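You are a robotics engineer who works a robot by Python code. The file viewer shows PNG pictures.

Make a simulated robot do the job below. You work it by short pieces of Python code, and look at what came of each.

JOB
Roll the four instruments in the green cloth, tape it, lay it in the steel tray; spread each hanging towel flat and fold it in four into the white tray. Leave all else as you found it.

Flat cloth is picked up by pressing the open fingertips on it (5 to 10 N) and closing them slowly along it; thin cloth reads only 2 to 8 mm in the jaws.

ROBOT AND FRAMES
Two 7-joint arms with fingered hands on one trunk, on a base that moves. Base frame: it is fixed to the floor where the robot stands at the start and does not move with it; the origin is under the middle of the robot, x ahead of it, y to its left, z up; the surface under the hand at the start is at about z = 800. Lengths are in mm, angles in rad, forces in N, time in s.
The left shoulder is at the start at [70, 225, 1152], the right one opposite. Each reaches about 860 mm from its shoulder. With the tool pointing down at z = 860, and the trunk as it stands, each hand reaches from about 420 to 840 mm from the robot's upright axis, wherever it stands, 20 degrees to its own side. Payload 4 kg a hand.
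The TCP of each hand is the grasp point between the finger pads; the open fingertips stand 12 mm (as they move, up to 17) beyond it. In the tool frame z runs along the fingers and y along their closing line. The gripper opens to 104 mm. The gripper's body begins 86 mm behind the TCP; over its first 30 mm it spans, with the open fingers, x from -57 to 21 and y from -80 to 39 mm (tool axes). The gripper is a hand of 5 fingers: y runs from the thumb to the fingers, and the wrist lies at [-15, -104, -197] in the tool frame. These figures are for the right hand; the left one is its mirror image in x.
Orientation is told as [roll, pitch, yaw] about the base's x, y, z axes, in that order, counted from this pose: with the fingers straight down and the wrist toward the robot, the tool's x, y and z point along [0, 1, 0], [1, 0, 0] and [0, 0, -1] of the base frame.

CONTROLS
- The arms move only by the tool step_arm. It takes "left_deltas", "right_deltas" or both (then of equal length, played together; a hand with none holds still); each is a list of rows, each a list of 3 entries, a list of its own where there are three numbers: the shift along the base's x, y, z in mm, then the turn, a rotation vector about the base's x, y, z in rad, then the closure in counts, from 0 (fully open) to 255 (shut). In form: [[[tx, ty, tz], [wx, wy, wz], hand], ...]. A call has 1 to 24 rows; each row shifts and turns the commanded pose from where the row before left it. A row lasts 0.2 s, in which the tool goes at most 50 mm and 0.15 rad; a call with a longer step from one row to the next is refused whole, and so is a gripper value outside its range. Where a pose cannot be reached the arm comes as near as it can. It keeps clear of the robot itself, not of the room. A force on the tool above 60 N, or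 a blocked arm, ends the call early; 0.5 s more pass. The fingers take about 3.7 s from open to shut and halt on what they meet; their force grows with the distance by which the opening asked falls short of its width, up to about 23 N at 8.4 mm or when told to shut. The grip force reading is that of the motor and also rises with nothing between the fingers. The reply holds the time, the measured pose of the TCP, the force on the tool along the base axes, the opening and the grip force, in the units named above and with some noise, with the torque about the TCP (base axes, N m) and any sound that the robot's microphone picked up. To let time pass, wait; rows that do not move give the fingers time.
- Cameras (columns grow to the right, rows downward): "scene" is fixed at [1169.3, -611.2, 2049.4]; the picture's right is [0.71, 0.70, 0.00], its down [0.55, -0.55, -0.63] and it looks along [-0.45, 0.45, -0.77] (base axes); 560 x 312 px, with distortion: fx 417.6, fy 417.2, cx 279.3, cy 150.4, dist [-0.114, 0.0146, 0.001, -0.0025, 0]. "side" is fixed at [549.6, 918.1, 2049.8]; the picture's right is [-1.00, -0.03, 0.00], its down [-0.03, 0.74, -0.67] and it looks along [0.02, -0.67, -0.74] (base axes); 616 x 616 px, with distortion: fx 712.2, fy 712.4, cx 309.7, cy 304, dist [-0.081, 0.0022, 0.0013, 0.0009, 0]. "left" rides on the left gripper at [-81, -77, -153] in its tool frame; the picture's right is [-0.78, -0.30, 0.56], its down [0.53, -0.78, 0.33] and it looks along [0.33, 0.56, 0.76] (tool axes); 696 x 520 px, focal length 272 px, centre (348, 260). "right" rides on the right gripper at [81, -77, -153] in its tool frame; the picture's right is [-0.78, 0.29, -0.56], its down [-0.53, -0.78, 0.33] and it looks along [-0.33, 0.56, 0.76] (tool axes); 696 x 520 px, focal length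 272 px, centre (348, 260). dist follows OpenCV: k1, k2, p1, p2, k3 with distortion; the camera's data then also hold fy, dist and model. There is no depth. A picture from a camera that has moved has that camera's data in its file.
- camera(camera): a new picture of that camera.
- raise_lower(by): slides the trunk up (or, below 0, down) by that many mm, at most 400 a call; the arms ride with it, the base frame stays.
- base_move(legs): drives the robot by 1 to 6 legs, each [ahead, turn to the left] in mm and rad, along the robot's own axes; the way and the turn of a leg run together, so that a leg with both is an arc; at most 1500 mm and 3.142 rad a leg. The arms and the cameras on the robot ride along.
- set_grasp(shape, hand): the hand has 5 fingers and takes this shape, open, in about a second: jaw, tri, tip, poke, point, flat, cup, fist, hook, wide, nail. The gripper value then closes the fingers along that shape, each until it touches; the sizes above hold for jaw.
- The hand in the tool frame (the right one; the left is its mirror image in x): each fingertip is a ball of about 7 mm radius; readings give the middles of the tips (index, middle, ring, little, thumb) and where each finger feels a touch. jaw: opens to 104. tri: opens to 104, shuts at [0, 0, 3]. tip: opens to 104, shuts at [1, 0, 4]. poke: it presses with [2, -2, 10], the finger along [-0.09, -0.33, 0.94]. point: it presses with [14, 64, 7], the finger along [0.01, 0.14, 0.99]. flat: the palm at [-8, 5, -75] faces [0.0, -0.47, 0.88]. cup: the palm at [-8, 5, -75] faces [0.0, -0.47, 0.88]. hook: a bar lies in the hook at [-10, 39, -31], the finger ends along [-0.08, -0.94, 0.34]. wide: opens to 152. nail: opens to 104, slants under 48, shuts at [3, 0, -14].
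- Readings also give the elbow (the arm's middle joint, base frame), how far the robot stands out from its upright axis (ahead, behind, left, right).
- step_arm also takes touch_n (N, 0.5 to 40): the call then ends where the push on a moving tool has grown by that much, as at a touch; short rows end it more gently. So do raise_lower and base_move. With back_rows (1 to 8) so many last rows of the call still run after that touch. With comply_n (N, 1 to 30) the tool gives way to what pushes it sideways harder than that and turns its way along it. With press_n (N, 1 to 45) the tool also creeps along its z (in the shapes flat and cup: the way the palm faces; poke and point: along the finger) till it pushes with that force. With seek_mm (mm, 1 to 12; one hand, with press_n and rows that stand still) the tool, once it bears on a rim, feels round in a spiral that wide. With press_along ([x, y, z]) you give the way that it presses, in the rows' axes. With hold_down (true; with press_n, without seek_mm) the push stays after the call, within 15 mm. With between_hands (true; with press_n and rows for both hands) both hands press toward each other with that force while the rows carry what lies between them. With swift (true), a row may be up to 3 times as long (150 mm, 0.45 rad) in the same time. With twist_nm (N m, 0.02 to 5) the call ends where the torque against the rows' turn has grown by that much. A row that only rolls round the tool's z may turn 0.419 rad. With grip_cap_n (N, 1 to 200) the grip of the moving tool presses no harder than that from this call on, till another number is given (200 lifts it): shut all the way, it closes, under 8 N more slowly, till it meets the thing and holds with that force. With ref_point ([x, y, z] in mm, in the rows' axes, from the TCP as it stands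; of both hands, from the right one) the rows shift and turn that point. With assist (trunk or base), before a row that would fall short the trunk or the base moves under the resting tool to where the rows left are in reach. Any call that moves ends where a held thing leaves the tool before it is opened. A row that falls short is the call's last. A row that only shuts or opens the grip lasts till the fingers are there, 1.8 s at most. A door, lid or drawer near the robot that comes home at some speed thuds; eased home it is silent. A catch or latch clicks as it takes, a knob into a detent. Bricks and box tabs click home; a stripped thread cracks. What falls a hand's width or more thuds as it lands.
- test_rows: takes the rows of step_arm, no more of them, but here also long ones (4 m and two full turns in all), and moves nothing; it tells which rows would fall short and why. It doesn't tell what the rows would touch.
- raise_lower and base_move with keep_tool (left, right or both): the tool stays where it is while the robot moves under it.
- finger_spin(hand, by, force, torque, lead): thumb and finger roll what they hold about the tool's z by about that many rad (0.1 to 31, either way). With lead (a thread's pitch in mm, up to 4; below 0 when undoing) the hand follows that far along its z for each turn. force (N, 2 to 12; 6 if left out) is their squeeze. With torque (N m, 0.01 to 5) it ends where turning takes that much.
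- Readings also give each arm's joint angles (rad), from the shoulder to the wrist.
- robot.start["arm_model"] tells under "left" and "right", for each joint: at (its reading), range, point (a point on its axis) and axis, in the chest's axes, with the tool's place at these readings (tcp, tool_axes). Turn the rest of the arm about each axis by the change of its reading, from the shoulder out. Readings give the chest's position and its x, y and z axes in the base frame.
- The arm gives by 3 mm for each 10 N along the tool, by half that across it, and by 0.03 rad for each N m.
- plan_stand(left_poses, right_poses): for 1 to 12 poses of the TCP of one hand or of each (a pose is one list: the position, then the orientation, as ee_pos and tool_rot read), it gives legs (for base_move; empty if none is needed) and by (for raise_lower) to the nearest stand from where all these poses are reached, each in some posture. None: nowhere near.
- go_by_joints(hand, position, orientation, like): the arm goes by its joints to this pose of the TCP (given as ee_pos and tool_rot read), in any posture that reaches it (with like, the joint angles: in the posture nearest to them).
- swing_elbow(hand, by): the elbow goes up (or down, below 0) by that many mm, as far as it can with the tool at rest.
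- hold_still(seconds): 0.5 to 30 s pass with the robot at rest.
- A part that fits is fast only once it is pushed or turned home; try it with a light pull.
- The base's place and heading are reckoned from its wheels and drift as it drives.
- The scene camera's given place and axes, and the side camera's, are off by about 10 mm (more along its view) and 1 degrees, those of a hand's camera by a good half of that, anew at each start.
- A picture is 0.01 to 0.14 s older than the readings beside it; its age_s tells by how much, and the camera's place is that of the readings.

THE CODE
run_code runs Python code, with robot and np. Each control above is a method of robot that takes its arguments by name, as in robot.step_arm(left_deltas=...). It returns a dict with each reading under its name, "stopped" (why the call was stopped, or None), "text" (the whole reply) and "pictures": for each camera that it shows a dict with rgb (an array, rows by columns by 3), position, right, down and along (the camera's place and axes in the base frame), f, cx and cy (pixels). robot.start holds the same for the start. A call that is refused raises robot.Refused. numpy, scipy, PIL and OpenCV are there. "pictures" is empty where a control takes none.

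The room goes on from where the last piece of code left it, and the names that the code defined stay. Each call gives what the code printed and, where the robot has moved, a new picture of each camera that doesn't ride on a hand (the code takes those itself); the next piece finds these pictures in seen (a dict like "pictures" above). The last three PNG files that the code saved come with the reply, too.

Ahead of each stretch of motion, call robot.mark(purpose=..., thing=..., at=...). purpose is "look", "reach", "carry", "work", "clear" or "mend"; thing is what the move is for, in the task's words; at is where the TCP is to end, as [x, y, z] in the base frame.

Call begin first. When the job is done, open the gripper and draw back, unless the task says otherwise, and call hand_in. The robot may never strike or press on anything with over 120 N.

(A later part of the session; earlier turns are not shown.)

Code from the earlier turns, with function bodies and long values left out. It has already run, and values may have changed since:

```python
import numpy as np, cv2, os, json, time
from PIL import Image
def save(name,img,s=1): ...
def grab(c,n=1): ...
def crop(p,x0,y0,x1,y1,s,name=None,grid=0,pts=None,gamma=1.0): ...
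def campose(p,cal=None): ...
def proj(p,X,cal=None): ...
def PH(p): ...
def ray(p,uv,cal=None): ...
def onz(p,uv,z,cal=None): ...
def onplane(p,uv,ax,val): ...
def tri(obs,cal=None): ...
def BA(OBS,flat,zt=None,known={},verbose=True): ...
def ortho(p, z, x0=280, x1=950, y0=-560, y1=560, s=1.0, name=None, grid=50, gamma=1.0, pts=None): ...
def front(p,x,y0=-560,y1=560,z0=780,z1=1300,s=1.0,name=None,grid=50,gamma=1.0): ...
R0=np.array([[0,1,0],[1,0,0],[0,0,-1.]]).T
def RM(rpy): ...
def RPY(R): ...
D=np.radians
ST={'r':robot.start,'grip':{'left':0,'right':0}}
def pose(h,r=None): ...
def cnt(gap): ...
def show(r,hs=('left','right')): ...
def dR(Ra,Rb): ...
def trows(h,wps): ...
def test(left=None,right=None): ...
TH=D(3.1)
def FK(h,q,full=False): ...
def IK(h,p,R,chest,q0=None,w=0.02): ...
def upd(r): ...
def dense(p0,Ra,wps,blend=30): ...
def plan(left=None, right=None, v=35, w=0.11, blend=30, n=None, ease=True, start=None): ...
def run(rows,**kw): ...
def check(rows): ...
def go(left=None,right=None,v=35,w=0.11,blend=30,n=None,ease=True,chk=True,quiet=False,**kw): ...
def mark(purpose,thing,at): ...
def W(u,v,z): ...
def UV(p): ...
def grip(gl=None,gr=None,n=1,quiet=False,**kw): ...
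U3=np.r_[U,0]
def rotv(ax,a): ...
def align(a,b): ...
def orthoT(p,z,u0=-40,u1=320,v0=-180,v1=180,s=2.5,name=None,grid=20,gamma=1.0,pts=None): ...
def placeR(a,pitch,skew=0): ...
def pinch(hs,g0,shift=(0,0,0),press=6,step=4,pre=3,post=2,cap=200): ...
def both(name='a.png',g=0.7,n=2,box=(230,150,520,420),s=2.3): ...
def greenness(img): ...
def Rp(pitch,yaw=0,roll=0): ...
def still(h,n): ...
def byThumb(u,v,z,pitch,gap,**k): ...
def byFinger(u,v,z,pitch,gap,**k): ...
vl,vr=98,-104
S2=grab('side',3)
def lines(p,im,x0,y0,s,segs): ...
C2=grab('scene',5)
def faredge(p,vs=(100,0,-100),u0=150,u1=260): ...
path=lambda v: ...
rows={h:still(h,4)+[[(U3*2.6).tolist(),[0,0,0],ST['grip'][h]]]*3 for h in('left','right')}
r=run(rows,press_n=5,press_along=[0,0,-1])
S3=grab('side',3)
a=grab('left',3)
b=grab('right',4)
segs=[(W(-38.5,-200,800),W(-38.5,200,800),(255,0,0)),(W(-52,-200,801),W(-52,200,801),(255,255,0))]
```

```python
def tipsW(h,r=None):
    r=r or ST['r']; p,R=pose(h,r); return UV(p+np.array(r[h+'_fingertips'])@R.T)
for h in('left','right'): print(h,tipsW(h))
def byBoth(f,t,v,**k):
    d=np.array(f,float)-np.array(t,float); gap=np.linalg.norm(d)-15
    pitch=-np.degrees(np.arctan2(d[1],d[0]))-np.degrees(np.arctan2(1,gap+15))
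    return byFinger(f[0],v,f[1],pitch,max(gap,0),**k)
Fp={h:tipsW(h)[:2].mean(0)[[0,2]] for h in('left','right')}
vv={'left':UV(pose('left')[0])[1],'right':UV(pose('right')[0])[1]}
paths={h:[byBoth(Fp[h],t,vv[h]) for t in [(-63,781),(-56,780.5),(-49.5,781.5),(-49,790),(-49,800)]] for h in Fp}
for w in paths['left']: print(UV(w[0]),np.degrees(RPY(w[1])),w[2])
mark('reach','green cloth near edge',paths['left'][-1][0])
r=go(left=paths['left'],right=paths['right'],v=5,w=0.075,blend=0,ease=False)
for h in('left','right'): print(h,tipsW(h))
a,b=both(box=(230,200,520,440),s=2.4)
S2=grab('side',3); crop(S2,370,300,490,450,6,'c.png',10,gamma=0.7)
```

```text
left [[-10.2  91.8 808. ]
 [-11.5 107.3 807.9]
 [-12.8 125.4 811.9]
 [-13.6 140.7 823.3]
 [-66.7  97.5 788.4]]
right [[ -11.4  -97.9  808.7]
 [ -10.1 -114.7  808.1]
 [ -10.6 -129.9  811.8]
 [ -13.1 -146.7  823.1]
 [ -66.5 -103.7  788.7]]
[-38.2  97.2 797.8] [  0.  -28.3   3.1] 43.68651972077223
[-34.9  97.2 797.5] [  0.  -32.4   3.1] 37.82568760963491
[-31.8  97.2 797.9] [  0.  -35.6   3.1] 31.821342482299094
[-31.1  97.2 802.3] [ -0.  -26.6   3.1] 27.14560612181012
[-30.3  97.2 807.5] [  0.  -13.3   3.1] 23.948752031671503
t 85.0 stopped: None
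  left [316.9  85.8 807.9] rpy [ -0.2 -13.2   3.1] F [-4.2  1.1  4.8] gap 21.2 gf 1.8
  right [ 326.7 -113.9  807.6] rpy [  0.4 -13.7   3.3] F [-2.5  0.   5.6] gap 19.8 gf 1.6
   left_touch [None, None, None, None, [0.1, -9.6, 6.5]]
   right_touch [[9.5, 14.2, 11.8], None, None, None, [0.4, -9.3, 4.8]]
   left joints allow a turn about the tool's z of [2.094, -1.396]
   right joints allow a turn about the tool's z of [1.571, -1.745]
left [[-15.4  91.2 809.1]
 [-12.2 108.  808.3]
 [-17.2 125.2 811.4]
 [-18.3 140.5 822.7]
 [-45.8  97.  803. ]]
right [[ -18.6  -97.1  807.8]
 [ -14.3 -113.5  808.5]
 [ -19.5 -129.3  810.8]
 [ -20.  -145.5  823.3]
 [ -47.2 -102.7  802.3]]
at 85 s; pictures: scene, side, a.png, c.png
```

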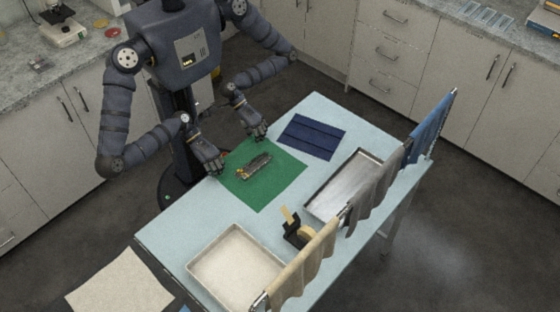

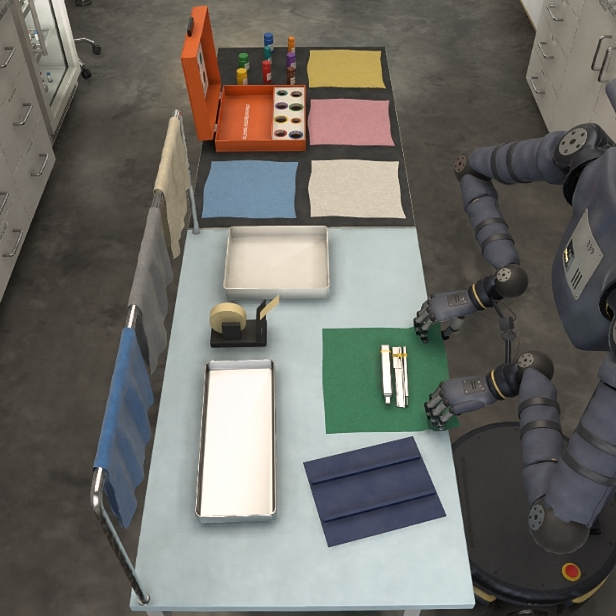

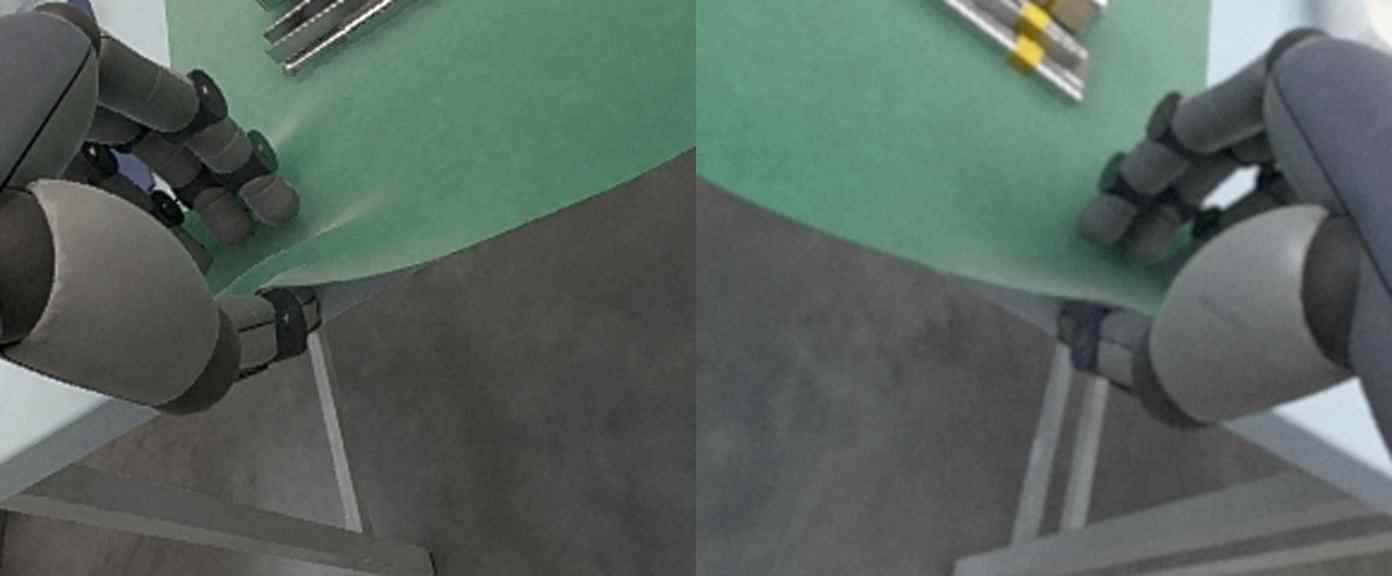

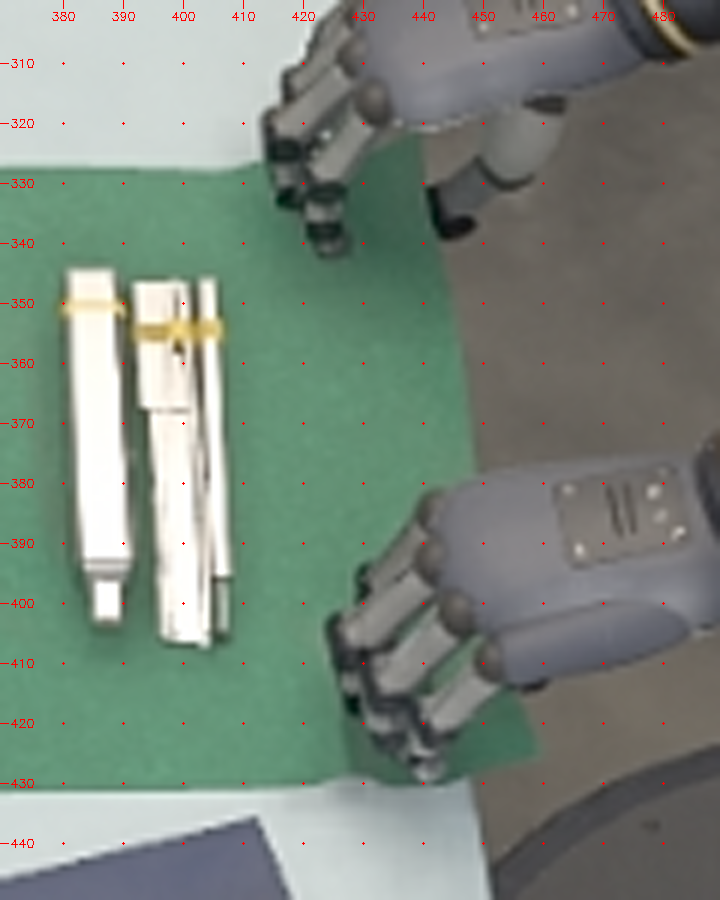

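```python
seq=[((-14,809),(-48.5,808)),((-14.5,811),(-46,813)),((-16,813.5),(-40,815)),((-19,815.5),(-34,816))]
paths={h:[byBoth(f,t,vv[h]) for f,t in seq] for h in Fp}
for w in paths['left']: print(UV(w[0]),np.degrees(RPY(w[1])),w[2])
mark('work','green cloth near edge',paths['left'][-1][0])
rows,_=plan(left=paths['left'],right=paths['right'],v=2.6,w=0.07,blend=0,ease=False)
for h in rows: rows[h]+=[[[0,0,0],[0,0,0],255]]*2
r=run(rows,grip_cap_n=14); show(r)
for h in('left','right'): print(h,np.array(r[h+'_fingertips']))
a,b=both(box=(230,200,520,440),s=2.4)
S2=grab('side',3); crop(S2,370,300,490,450,6,'c.png',10,gamma=0.7)
```

```text
[-31.   97.2 812. ] [ 0.  -3.3  3.1] 19.514489710844636
[-29.6  97.2 815.5] [0.  1.8 3.1] 16.56342820417326
[-27.4  97.2 817.7] [-0.   1.2  3.1] 9.046829312822098
[-26.1  97.2 819.3] [ 0.  -1.9  3.1] 0.008331019803634376
t 87.5 stopped: None
  left [323.8  86.6 816.1] rpy [ 0.3 -1.5  3.2] F [-1.6  0.7 -1. ] gap 6.8 gf 14.0
  right [ 334.8 -115.   817. ] rpy [-0.5 -1.6  3.1] F [ 1.2 -2.5 -2.6] gap 8.6 gf 14.3
   left_mean force [-1.73, 0.98, -0.69]
   right_mean force [1.19, -2.33, -2.38]
   left joints allow a turn about the tool's z of [1.745, -1.047]
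   right joints allow a turn about the tool's z of [0.524, -1.396]
left [[ -5.5  10.7   4.7]
 [ 11.4   8.7   3.6]
 [ 27.8   7.1   0.1]
 [ 43.6   9.2 -11.6]
 [  0.3  -1.5  -0.2]]
right [[  5.4   9.6   2.8]
 [-10.8   7.8   2.2]
 [-27.9   7.3  -0.1]
 [-42.7   9.1 -11.6]
 [ -0.2  -1.9  -1.1]]
at 92 s; pictures: scene, side, a.png, c.png
```

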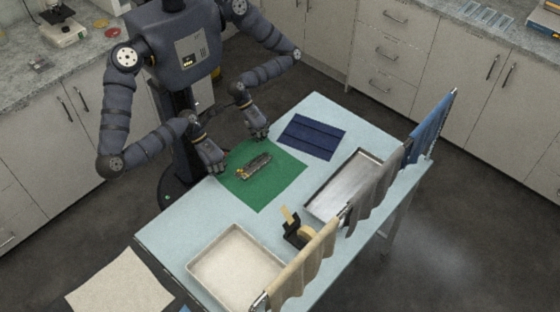

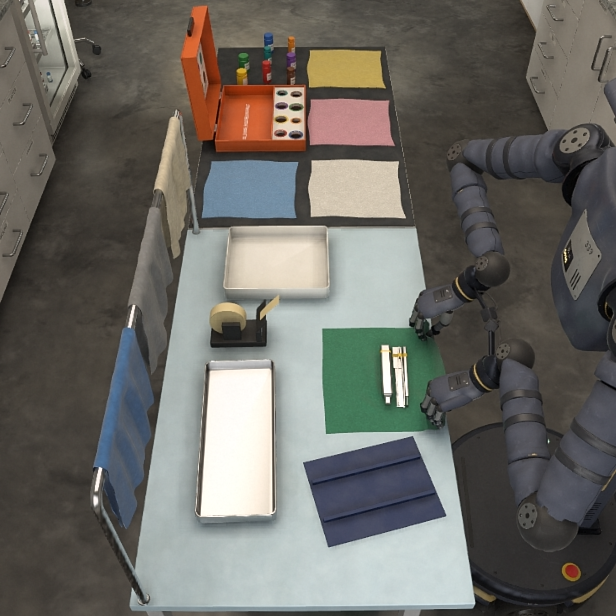

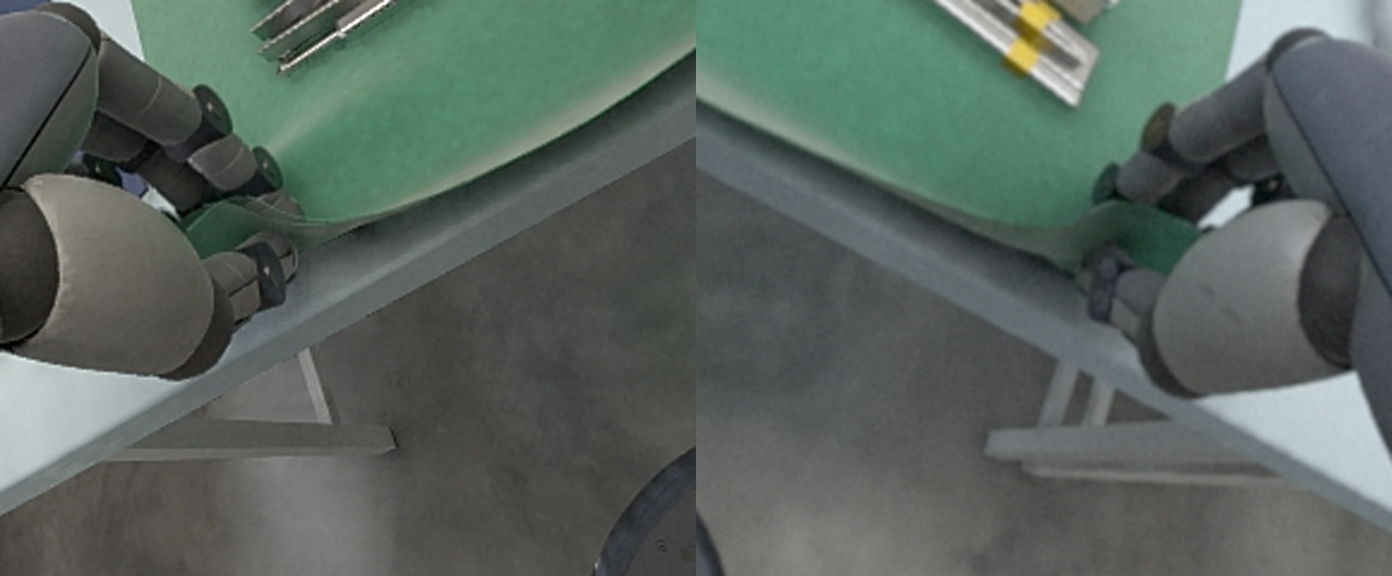

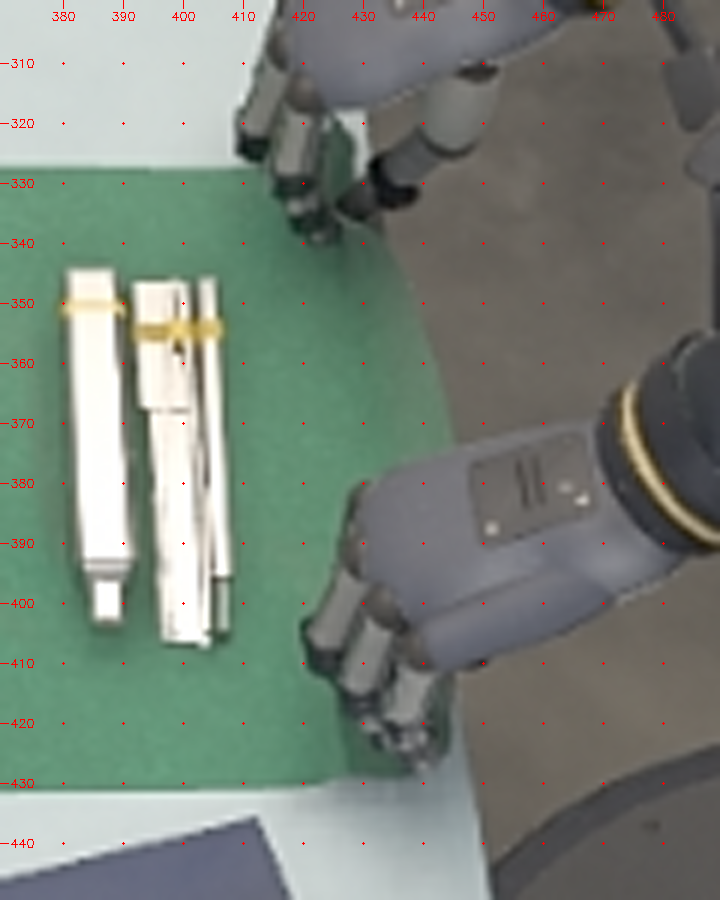

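```python
def sym(seq,vl,vr):
    return dict(left=[(W(s[0],vl+s[3],s[1]),Rp(s[2]))+tuple(s[4:]) for s in seq],right=[(W(s[0],vr-s[3],s[1]),Rp(s[2]))+tuple(s[4:]) for s in seq])
vl,vr=97.2,-103.5
mark('work','green cloth',W(68,100,864))
r=go(**sym([(-25,842,4,1),(-5,864,13,2),(30,875,24,2.5),(68,865,35,2.5)],vl,vr),v=14,w=0.08,blend=15)
a=grab('left',3); b=grab('right',4); S2=grab('side',3); C2=grab('scene',4)
Image.fromarray(np.hstack([crop(a,230,100,696,520,1.5,gamma=0.7),crop(b,0,100,466,520,1.5,gamma=0.7)])).save('a.png')
crop(S2,310,290,470,450,5,'b.png',10,gamma=0.7); crop(C2,195,115,315,220,7,'c.png',10,gamma=0.8)
```

```text
t 95.4 stopped: None
  left [415.3  93.9 865.5] rpy [-0.3 35.3  2.8] F [-1.1  0.3  2. ] gap 5.2 gf 14.6
  right [ 427.4 -111.1  864.9] rpy [ 0.1 34.8  2.7] F [-2.4  1.9  2.2] gap 4.8 gf 14.4
   left joints allow a turn about the tool's z of [2.793, -2.443]
   right joints allow a turn about the tool's z of [2.269, -2.618]
at 95 s; pictures: scene, side, a.png, b.png, c.png
```

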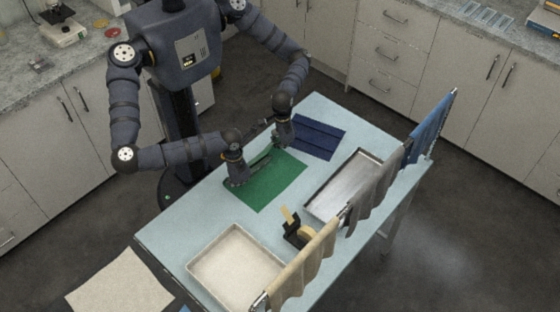

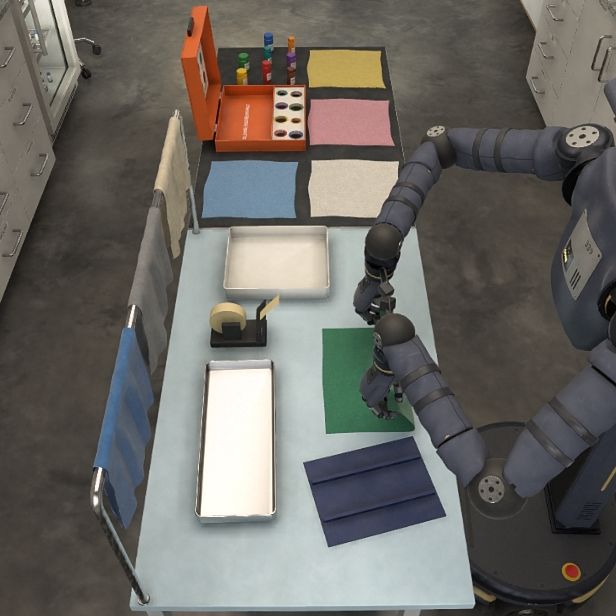

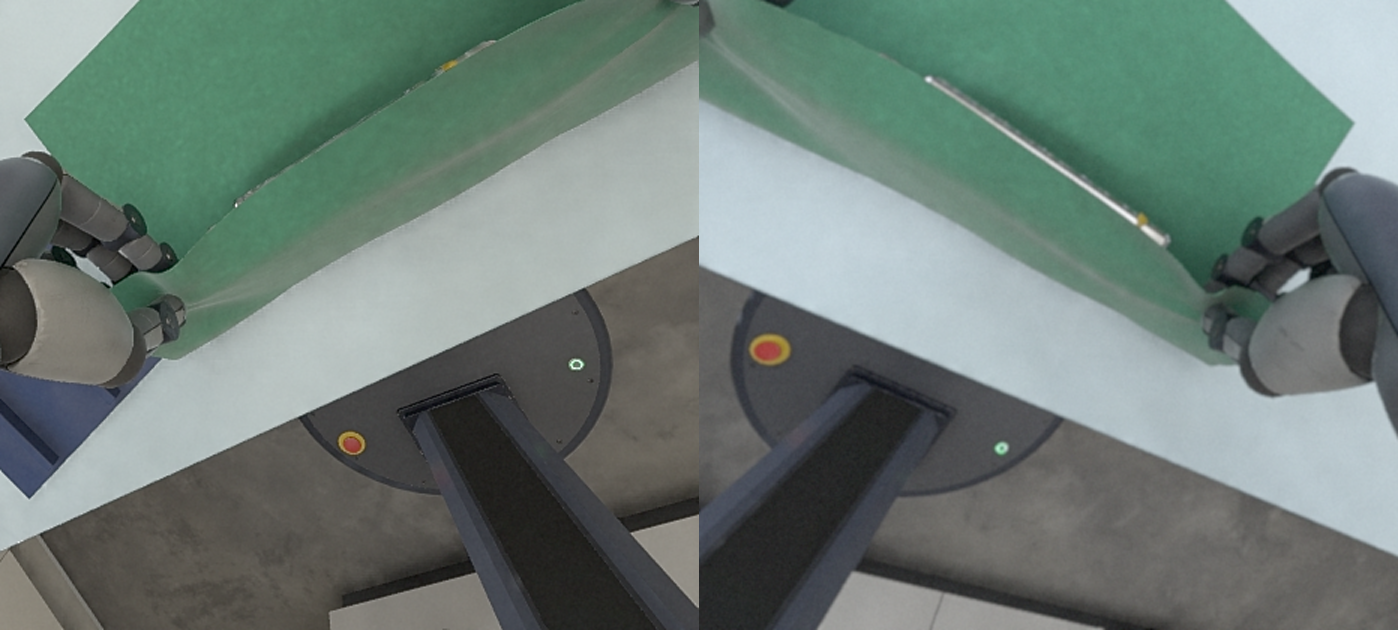

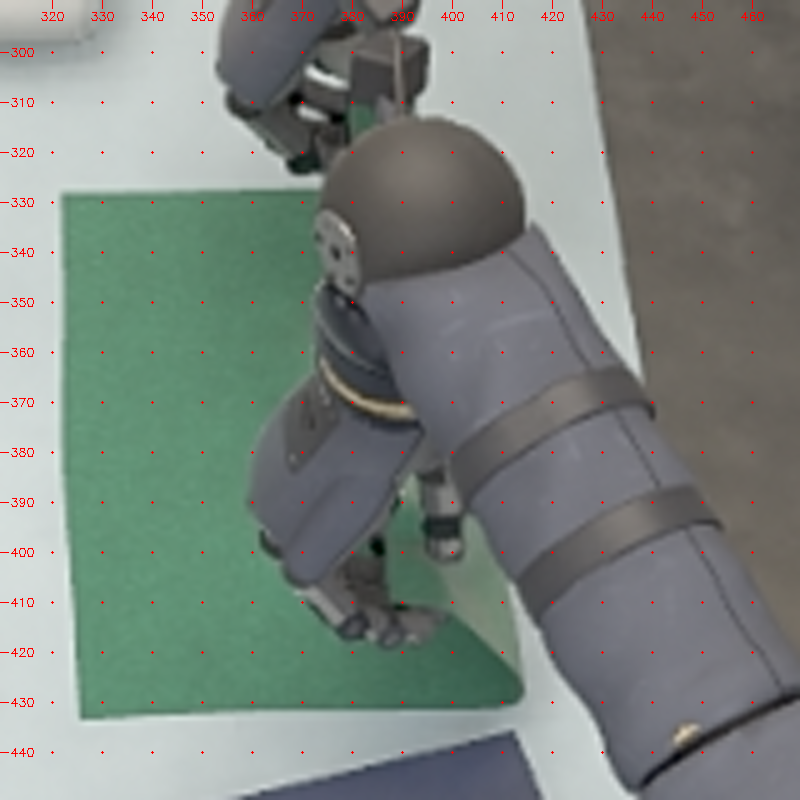

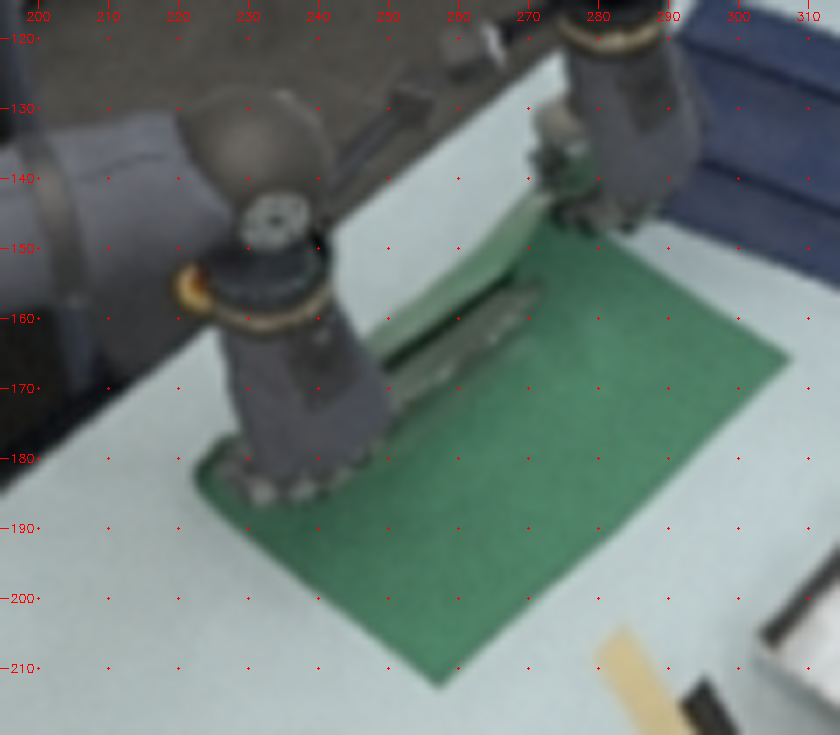

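```python
mark('work','green cloth',W(108,100,830))
r=go(**sym([(93,850,43,2.5),(108,830,50,2.0)],vl,vr),v=11,w=0.07,blend=15)
def views(u0=-20,u1=240,z=820,n=3,sc=(205,115,325,220)):
    a=grab('left',n); b=grab('right',n+1); S2=grab('side',n); C2=grab('scene',n+1)
    Image.fromarray(np.hstack([orthoT(a,z,u0,u1,-160,160,s=2.2,gamma=0.7),orthoT(b,z,u0,u1,-160,160,s=2.2,gamma=0.7)])).save('a.png')
    crop(S2,290,290,450,450,5,'b.png',10,gamma=0.7); crop(C2,*sc,7,'c.png',10,gamma=0.8)
    return a,b,S2,C2
a,b,S2,C2=views()
```

```text
t 97.1 stopped: None
  left [455.5  95.5 829.4] rpy [-0.5 49.9  2.6] F [-1.3  0.9  1.8] gap 5.2 gf 14.3
  right [ 466.1 -109.7  829.9] rpy [-0.3 50.2  2.9] F [-3.2  1.5  0.6] gap 4.8 gf 14.0
   left joints allow a turn about the tool's z of [1.745, -1.396]
   right joints allow a turn about the tool's z of [1.396, -1.571]
at 104 s; pictures: scene, side, a.png, b.png, c.png
```

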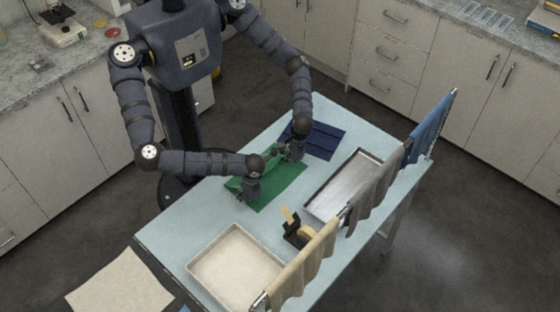

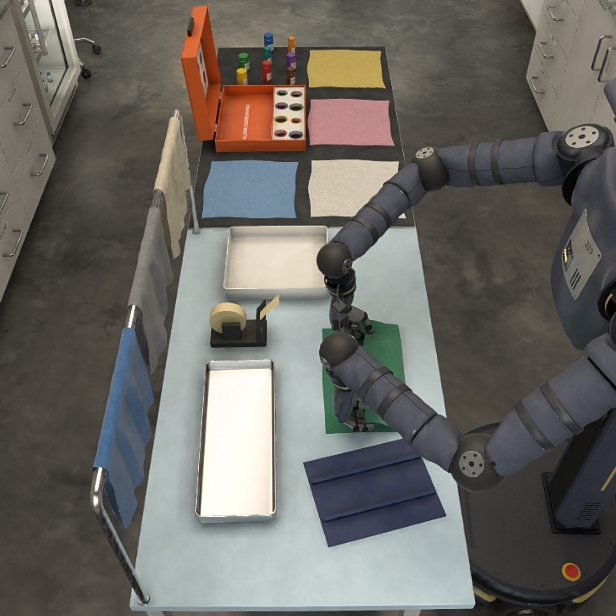

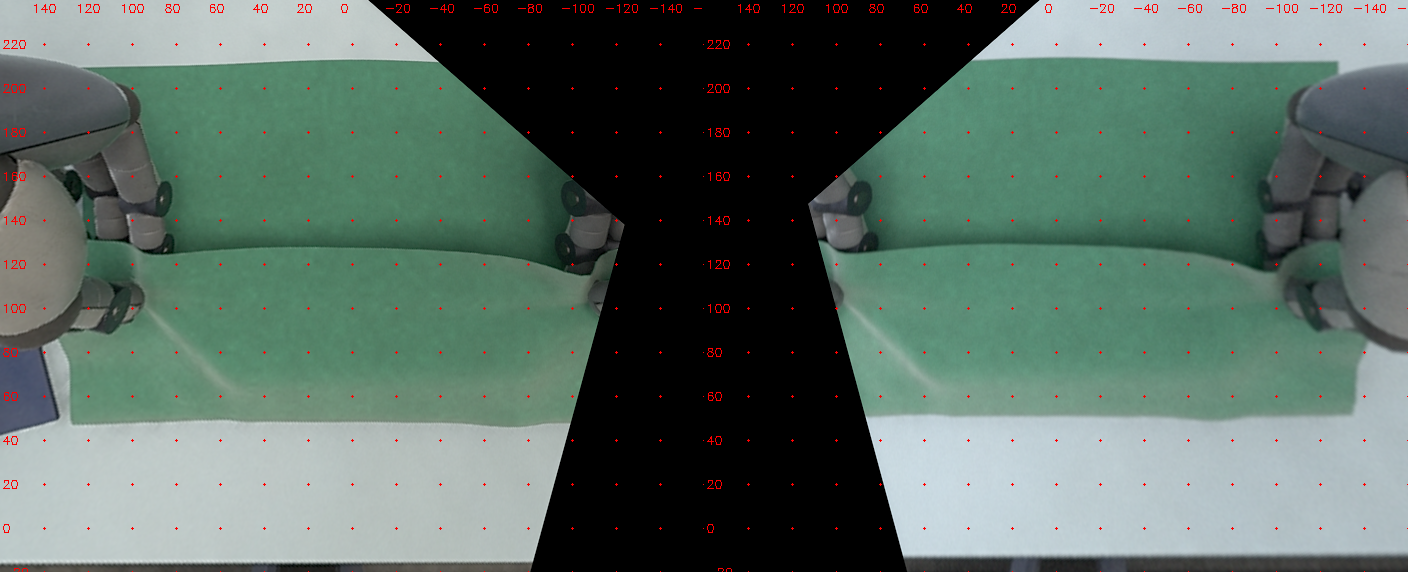

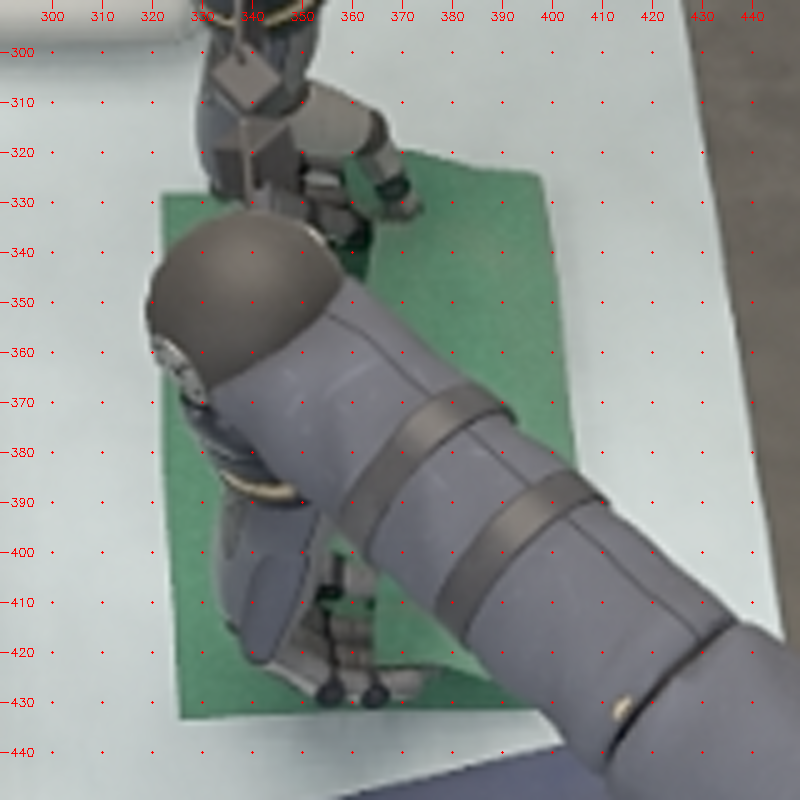

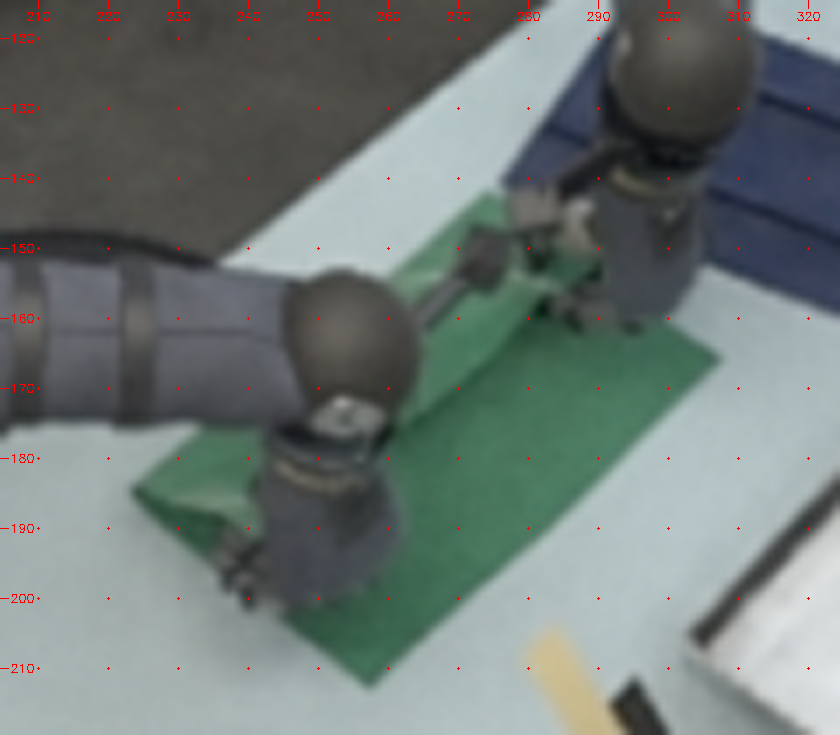

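```python
def RT(h,pitch,tilt=18,yaw=0):
    s=-1 if h=='left' else 1
    return rotv([0,0,1],TH+D(yaw))@rotv([0,1,0],D(pitch))@rotv([1,0,0],s*D(tilt))@R0
print(RT('left',0)@[0,0,1],RT('right',0)@[0,0,1])
mark('clear','green cloth',W(140,100,860))
r=go(**sym([(109,834,50,1.5,18)],vl,vr),n=3,ease=False)
r=go(left=[(W(136,vl,837),Rp(47),22),(W(142,vl,855),Rp(40),40),(W(105,75,875),RT('left',15,14),84)],right=[(W(136,vr,837),Rp(47),22),(W(142,vr,855),Rp(40),40),(W(105,-82,875),RT('right',15,14),84)],v=14,w=0.11,blend=10)
a,b,S2,C2=views()
```

```text
[ 0.  -0.3 -1. ] [-0.   0.3 -1. ]
t 105.9 stopped: None
  left [456.9  95.5 834.7] rpy [ 0.7 49.8  4. ] F [-0.9 -1.2  2.5] gap 17.4 gf 0.0
  right [ 468.1 -108.1  833.9] rpy [-0.3 50.   2.9] F [-3.4  0.4  0.2] gap 18.0 gf 0.1
   left joints allow a turn about the tool's z of [1.745, -1.396]
   right joints allow a turn about the tool's z of [1.396, -1.571]
t 108.2 stopped: None
  left [454.   70.7 874.7] rpy [-14.   14.8   2.6] F [0.6 0.3 0.3] gap 86.4 gf 0.0
  right [463.1 -85.6 875.5] rpy [14.3 14.9  3.7] F [ 0.9  1.  -1.6] gap 86.0 gf 0.0
   left joints allow a turn about the tool's z of [4.014, -1.745]
   right joints allow a turn about the tool's z of [1.92, -3.665]
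at 108 s; pictures: scene, side, a.png, b.png, c.png
```

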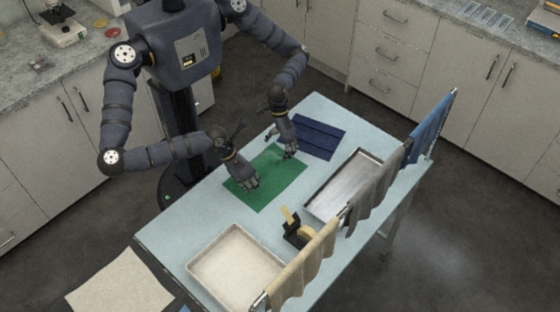

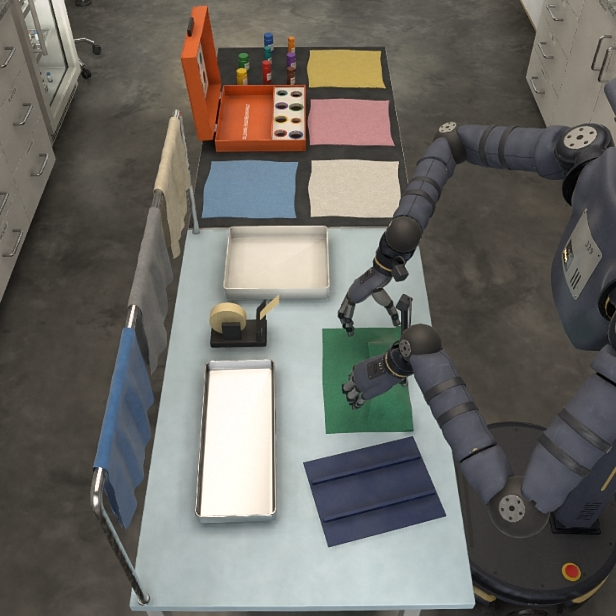

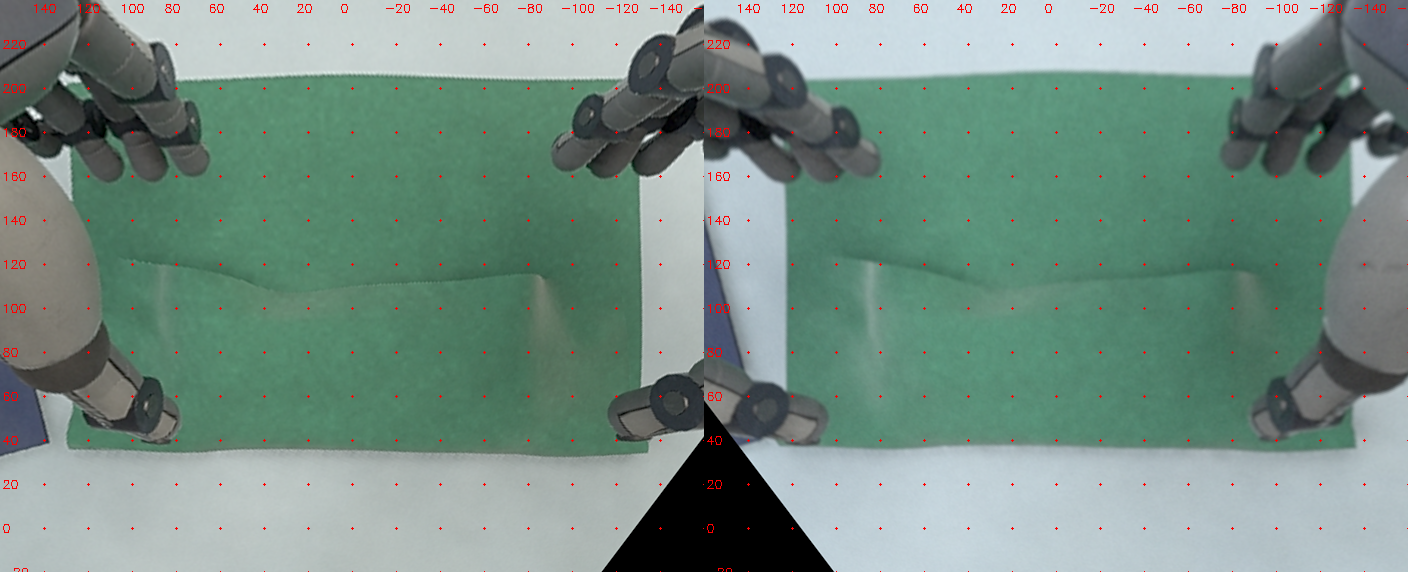

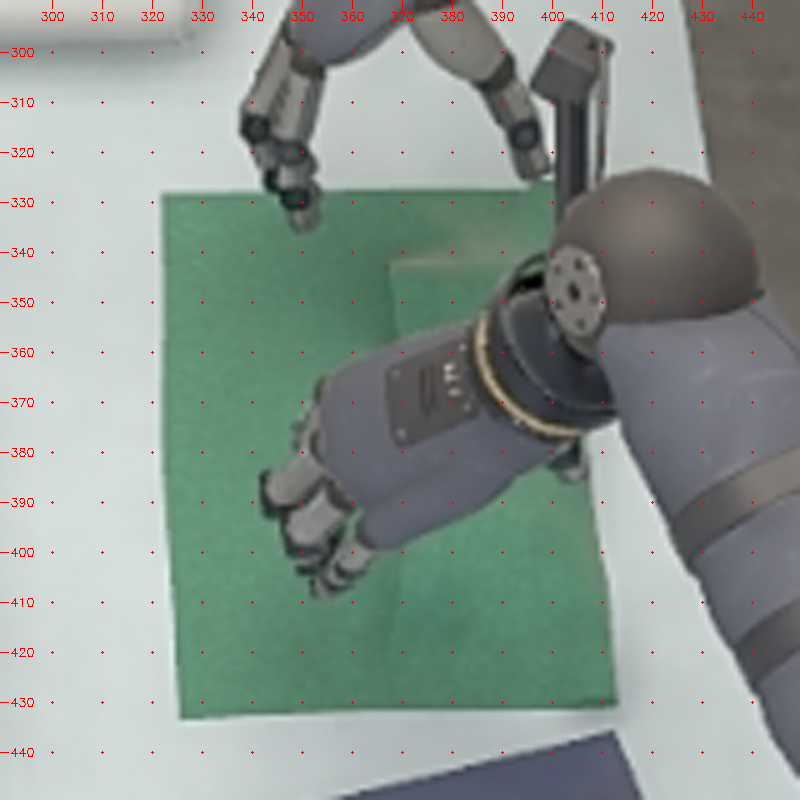

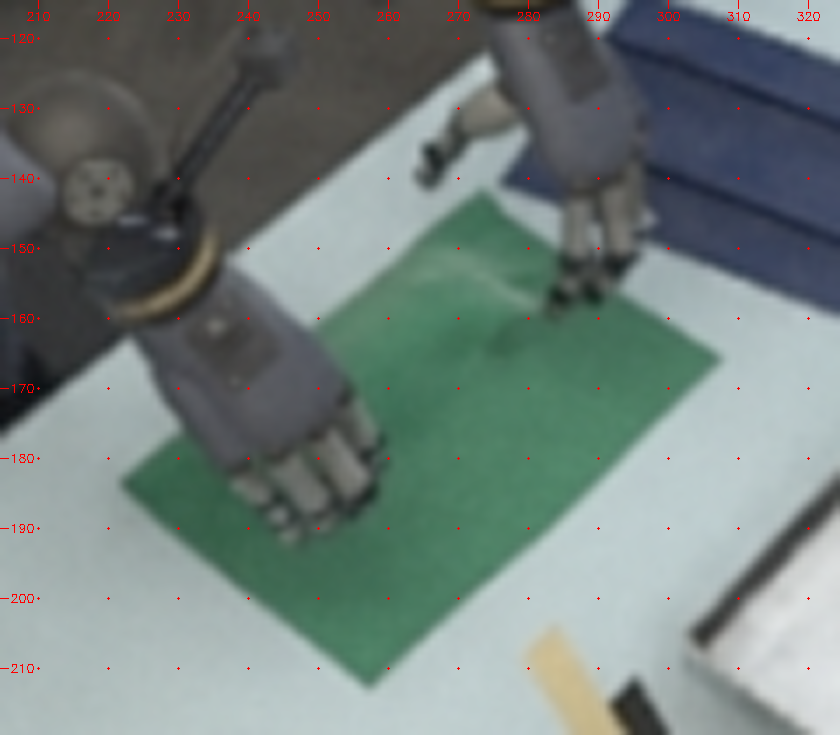

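```python
def enh(im,sig=25,k=5):
    g=np.asarray(im,np.float32); y=g.mean(2); m=(greenness(g)>0.06).astype(np.float32)
    bl=cv2.GaussianBlur(y*m,(0,0),sig)/(cv2.GaussianBlur(m,(0,0),sig)+1e-3)
    e=128+k*(cv2.GaussianBlur(y,(0,0),1.0)-bl)
    out=g.copy()*0.7; out[m>0]=e[m>0][:,None]
    return out.clip(0,255)
a=grab('left',8); b=grab('right',10); C2=grab('scene',12); S2=grab('side',8)
def E(p,sig=20,k=6): q=dict(p); q['rgb']=enh(p['rgb'],sig,k); return q
Image.fromarray(np.hstack([orthoT(E(a),806,-20,240,-160,160,s=2.2),orthoT(E(b),806,-20,240,-160,160,s=2.2)])).save('a.png')
Image.fromarray(np.hstack([orthoT(E(S2,10),806,-20,240,-160,160,s=2.2),orthoT(E(C2,8),806,-20,240,-160,160,s=2.2)])).save('b.png')
for p in (a,b,S2,C2): print(UV(campose(p)[0]))
```

```text
[  70.9   30.2 1058.5]
[  77.8  -41.8 1064.8]
[ 248.5  904.8 2049.1]
[ 781.8 -650.9 2055.8]
at 108 s; pictures: a.png, b.png
```

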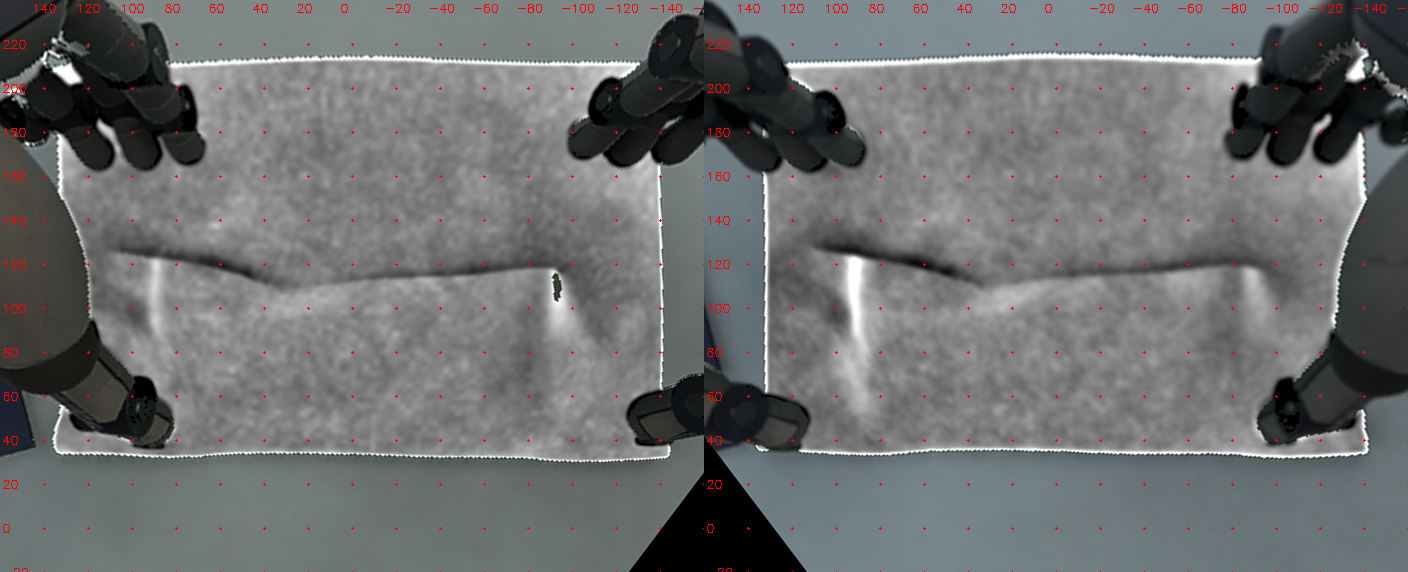

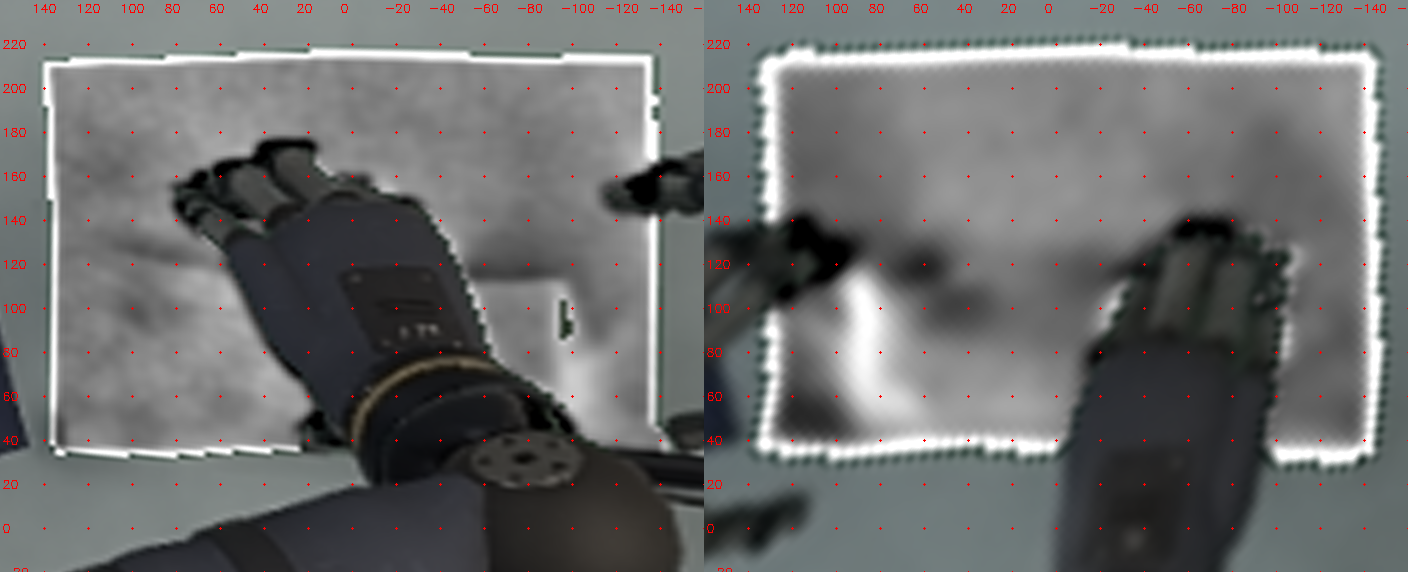

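```python
def tipsTool(h,gap):
    s=1 if h=='left' else -1; y=gap/2+7
    return np.array([[-6*s,y,4],[10.6*s,y,3.8],[27.4*s,y+1,0],[42.5*s,y+2.5,-12],[0,-y-1,3]])
def hp(h,u,v,z,pitch,gap,tilt=17,yaw=0):
    return (W(u,v,z),RT(h,pitch,tilt,yaw),gap)
def tipsAt(h,w): return UV(w[0]+tipsTool(h,w[2])@w[1].T)
VL,VR=43,-65
def two(seq,**k):
    return dict(left=[hp('left',s[0],VL,s[1],s[2],s[3],**k) for s in seq],right=[hp('right',s[0],VR,s[1],s[2],s[3],**k) for s in seq])
seq=[(81,858,17,40),(80,840,17,40),(80,827.5,17,40)]
for h in('left','right'): print(tipsAt(h,two(seq)[h][-1]))
mark('reach','green cloth roll',W(80,VL,827))
rows,_=plan(**two(seq),v=7,w=0.1,blend=5); print(len(rows['left']),check(rows))
r=go(**two(seq),v=7,w=0.1,blend=5)
for h in('left','right'): print(h,tipsW(h))
def views2(u0=-10,u1=230,z=810,n=4,k=5,sc=(205,115,325,220)):
    a=grab('left',n); b=grab('right',n+2); C2=grab('scene',n+2); S2=grab('side',n)
    Image.fromarray(np.hstack([orthoT(a,z,u0,u1,-160,160,s=2.2,gamma=0.7),orthoT(b,z,u0,u1,-160,160,s=2.2,gamma=0.7)])).save('a.png')
    Image.fromarray(np.hstack([orthoT(E(a,20,k),z,u0,u1,-160,160,s=2.2),orthoT(E(b,20,k),z,u0,u1,-160,160,s=2.2)])).save('b.png')
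    Image.fromarray(np.hstack([crop(S2,300,300,440,450,4.9,gamma=0.7),crop(C2,*sc,7,gamma=0.8)])).save('c.png')
    return a,b,S2,C2
a,b,S2,C2=views2()
```

```text
[[105.2  36.1 817.6]
 [103.9  52.  813.2]
 [104.4  69.2 811.7]
 [107.9  87.2 818. ]
 [ 52.4  42.1 832.9]]
[[ 105.2  -58.1  817.6]
 [ 103.9  -74.   813.2]
 [ 104.4  -91.2  811.7]
 [ 107.9 -109.2  818. ]
 [  52.4  -64.1  832.9]]
12 every row is in reach
left fingertips at the last pose, as now bent (base frame): [[477.0, 33.0, 811.0], [475.0, 50.0, 806.0], [473.0, 67.0, 804.0], [476.0, 85.0, 815.0], [382.0, 34.0, 840.0]]
right fingertips at the last pose, as now bent (base frame): [[482.0, -61.0, 811.0], [481.0, -77.0, 807.0], [482.0, -93.0, 805.0], [485.0, -113.0, 815.0], [387.0, -71.0, 840.0]]
t 111.0 stopped: None
  left [431.   37.4 827.9] rpy [-16.8  17.2   3.2] F [0.1 1.7 3. ] gap 38.8 gf 0.0
  right [435.5 -70.  827.2] rpy [16.8 17.2  3. ] F [0.1 0.9 3.9] gap 38.8 gf 0.1
   left joints allow a turn about the tool's z of [3.84, -1.92]
   right joints allow a turn about the tool's z of [2.094, -0.698]
left [[105.8  36.  818. ]
 [103.8  52.6 812.6]
 [105.1  69.4 812.7]
 [107.7  85.5 818. ]
 [ 52.9  41.8 833.5]]
right [[ 104.6  -58.   818.4]
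 [ 102.1  -74.   812.5]
 [ 103.4  -91.   810.2]
 [ 107.3 -109.4  817.6]
 [  50.7  -64.2  832.2]]
at 111 s; pictures: scene, side, a.png, b.png, c.png
```

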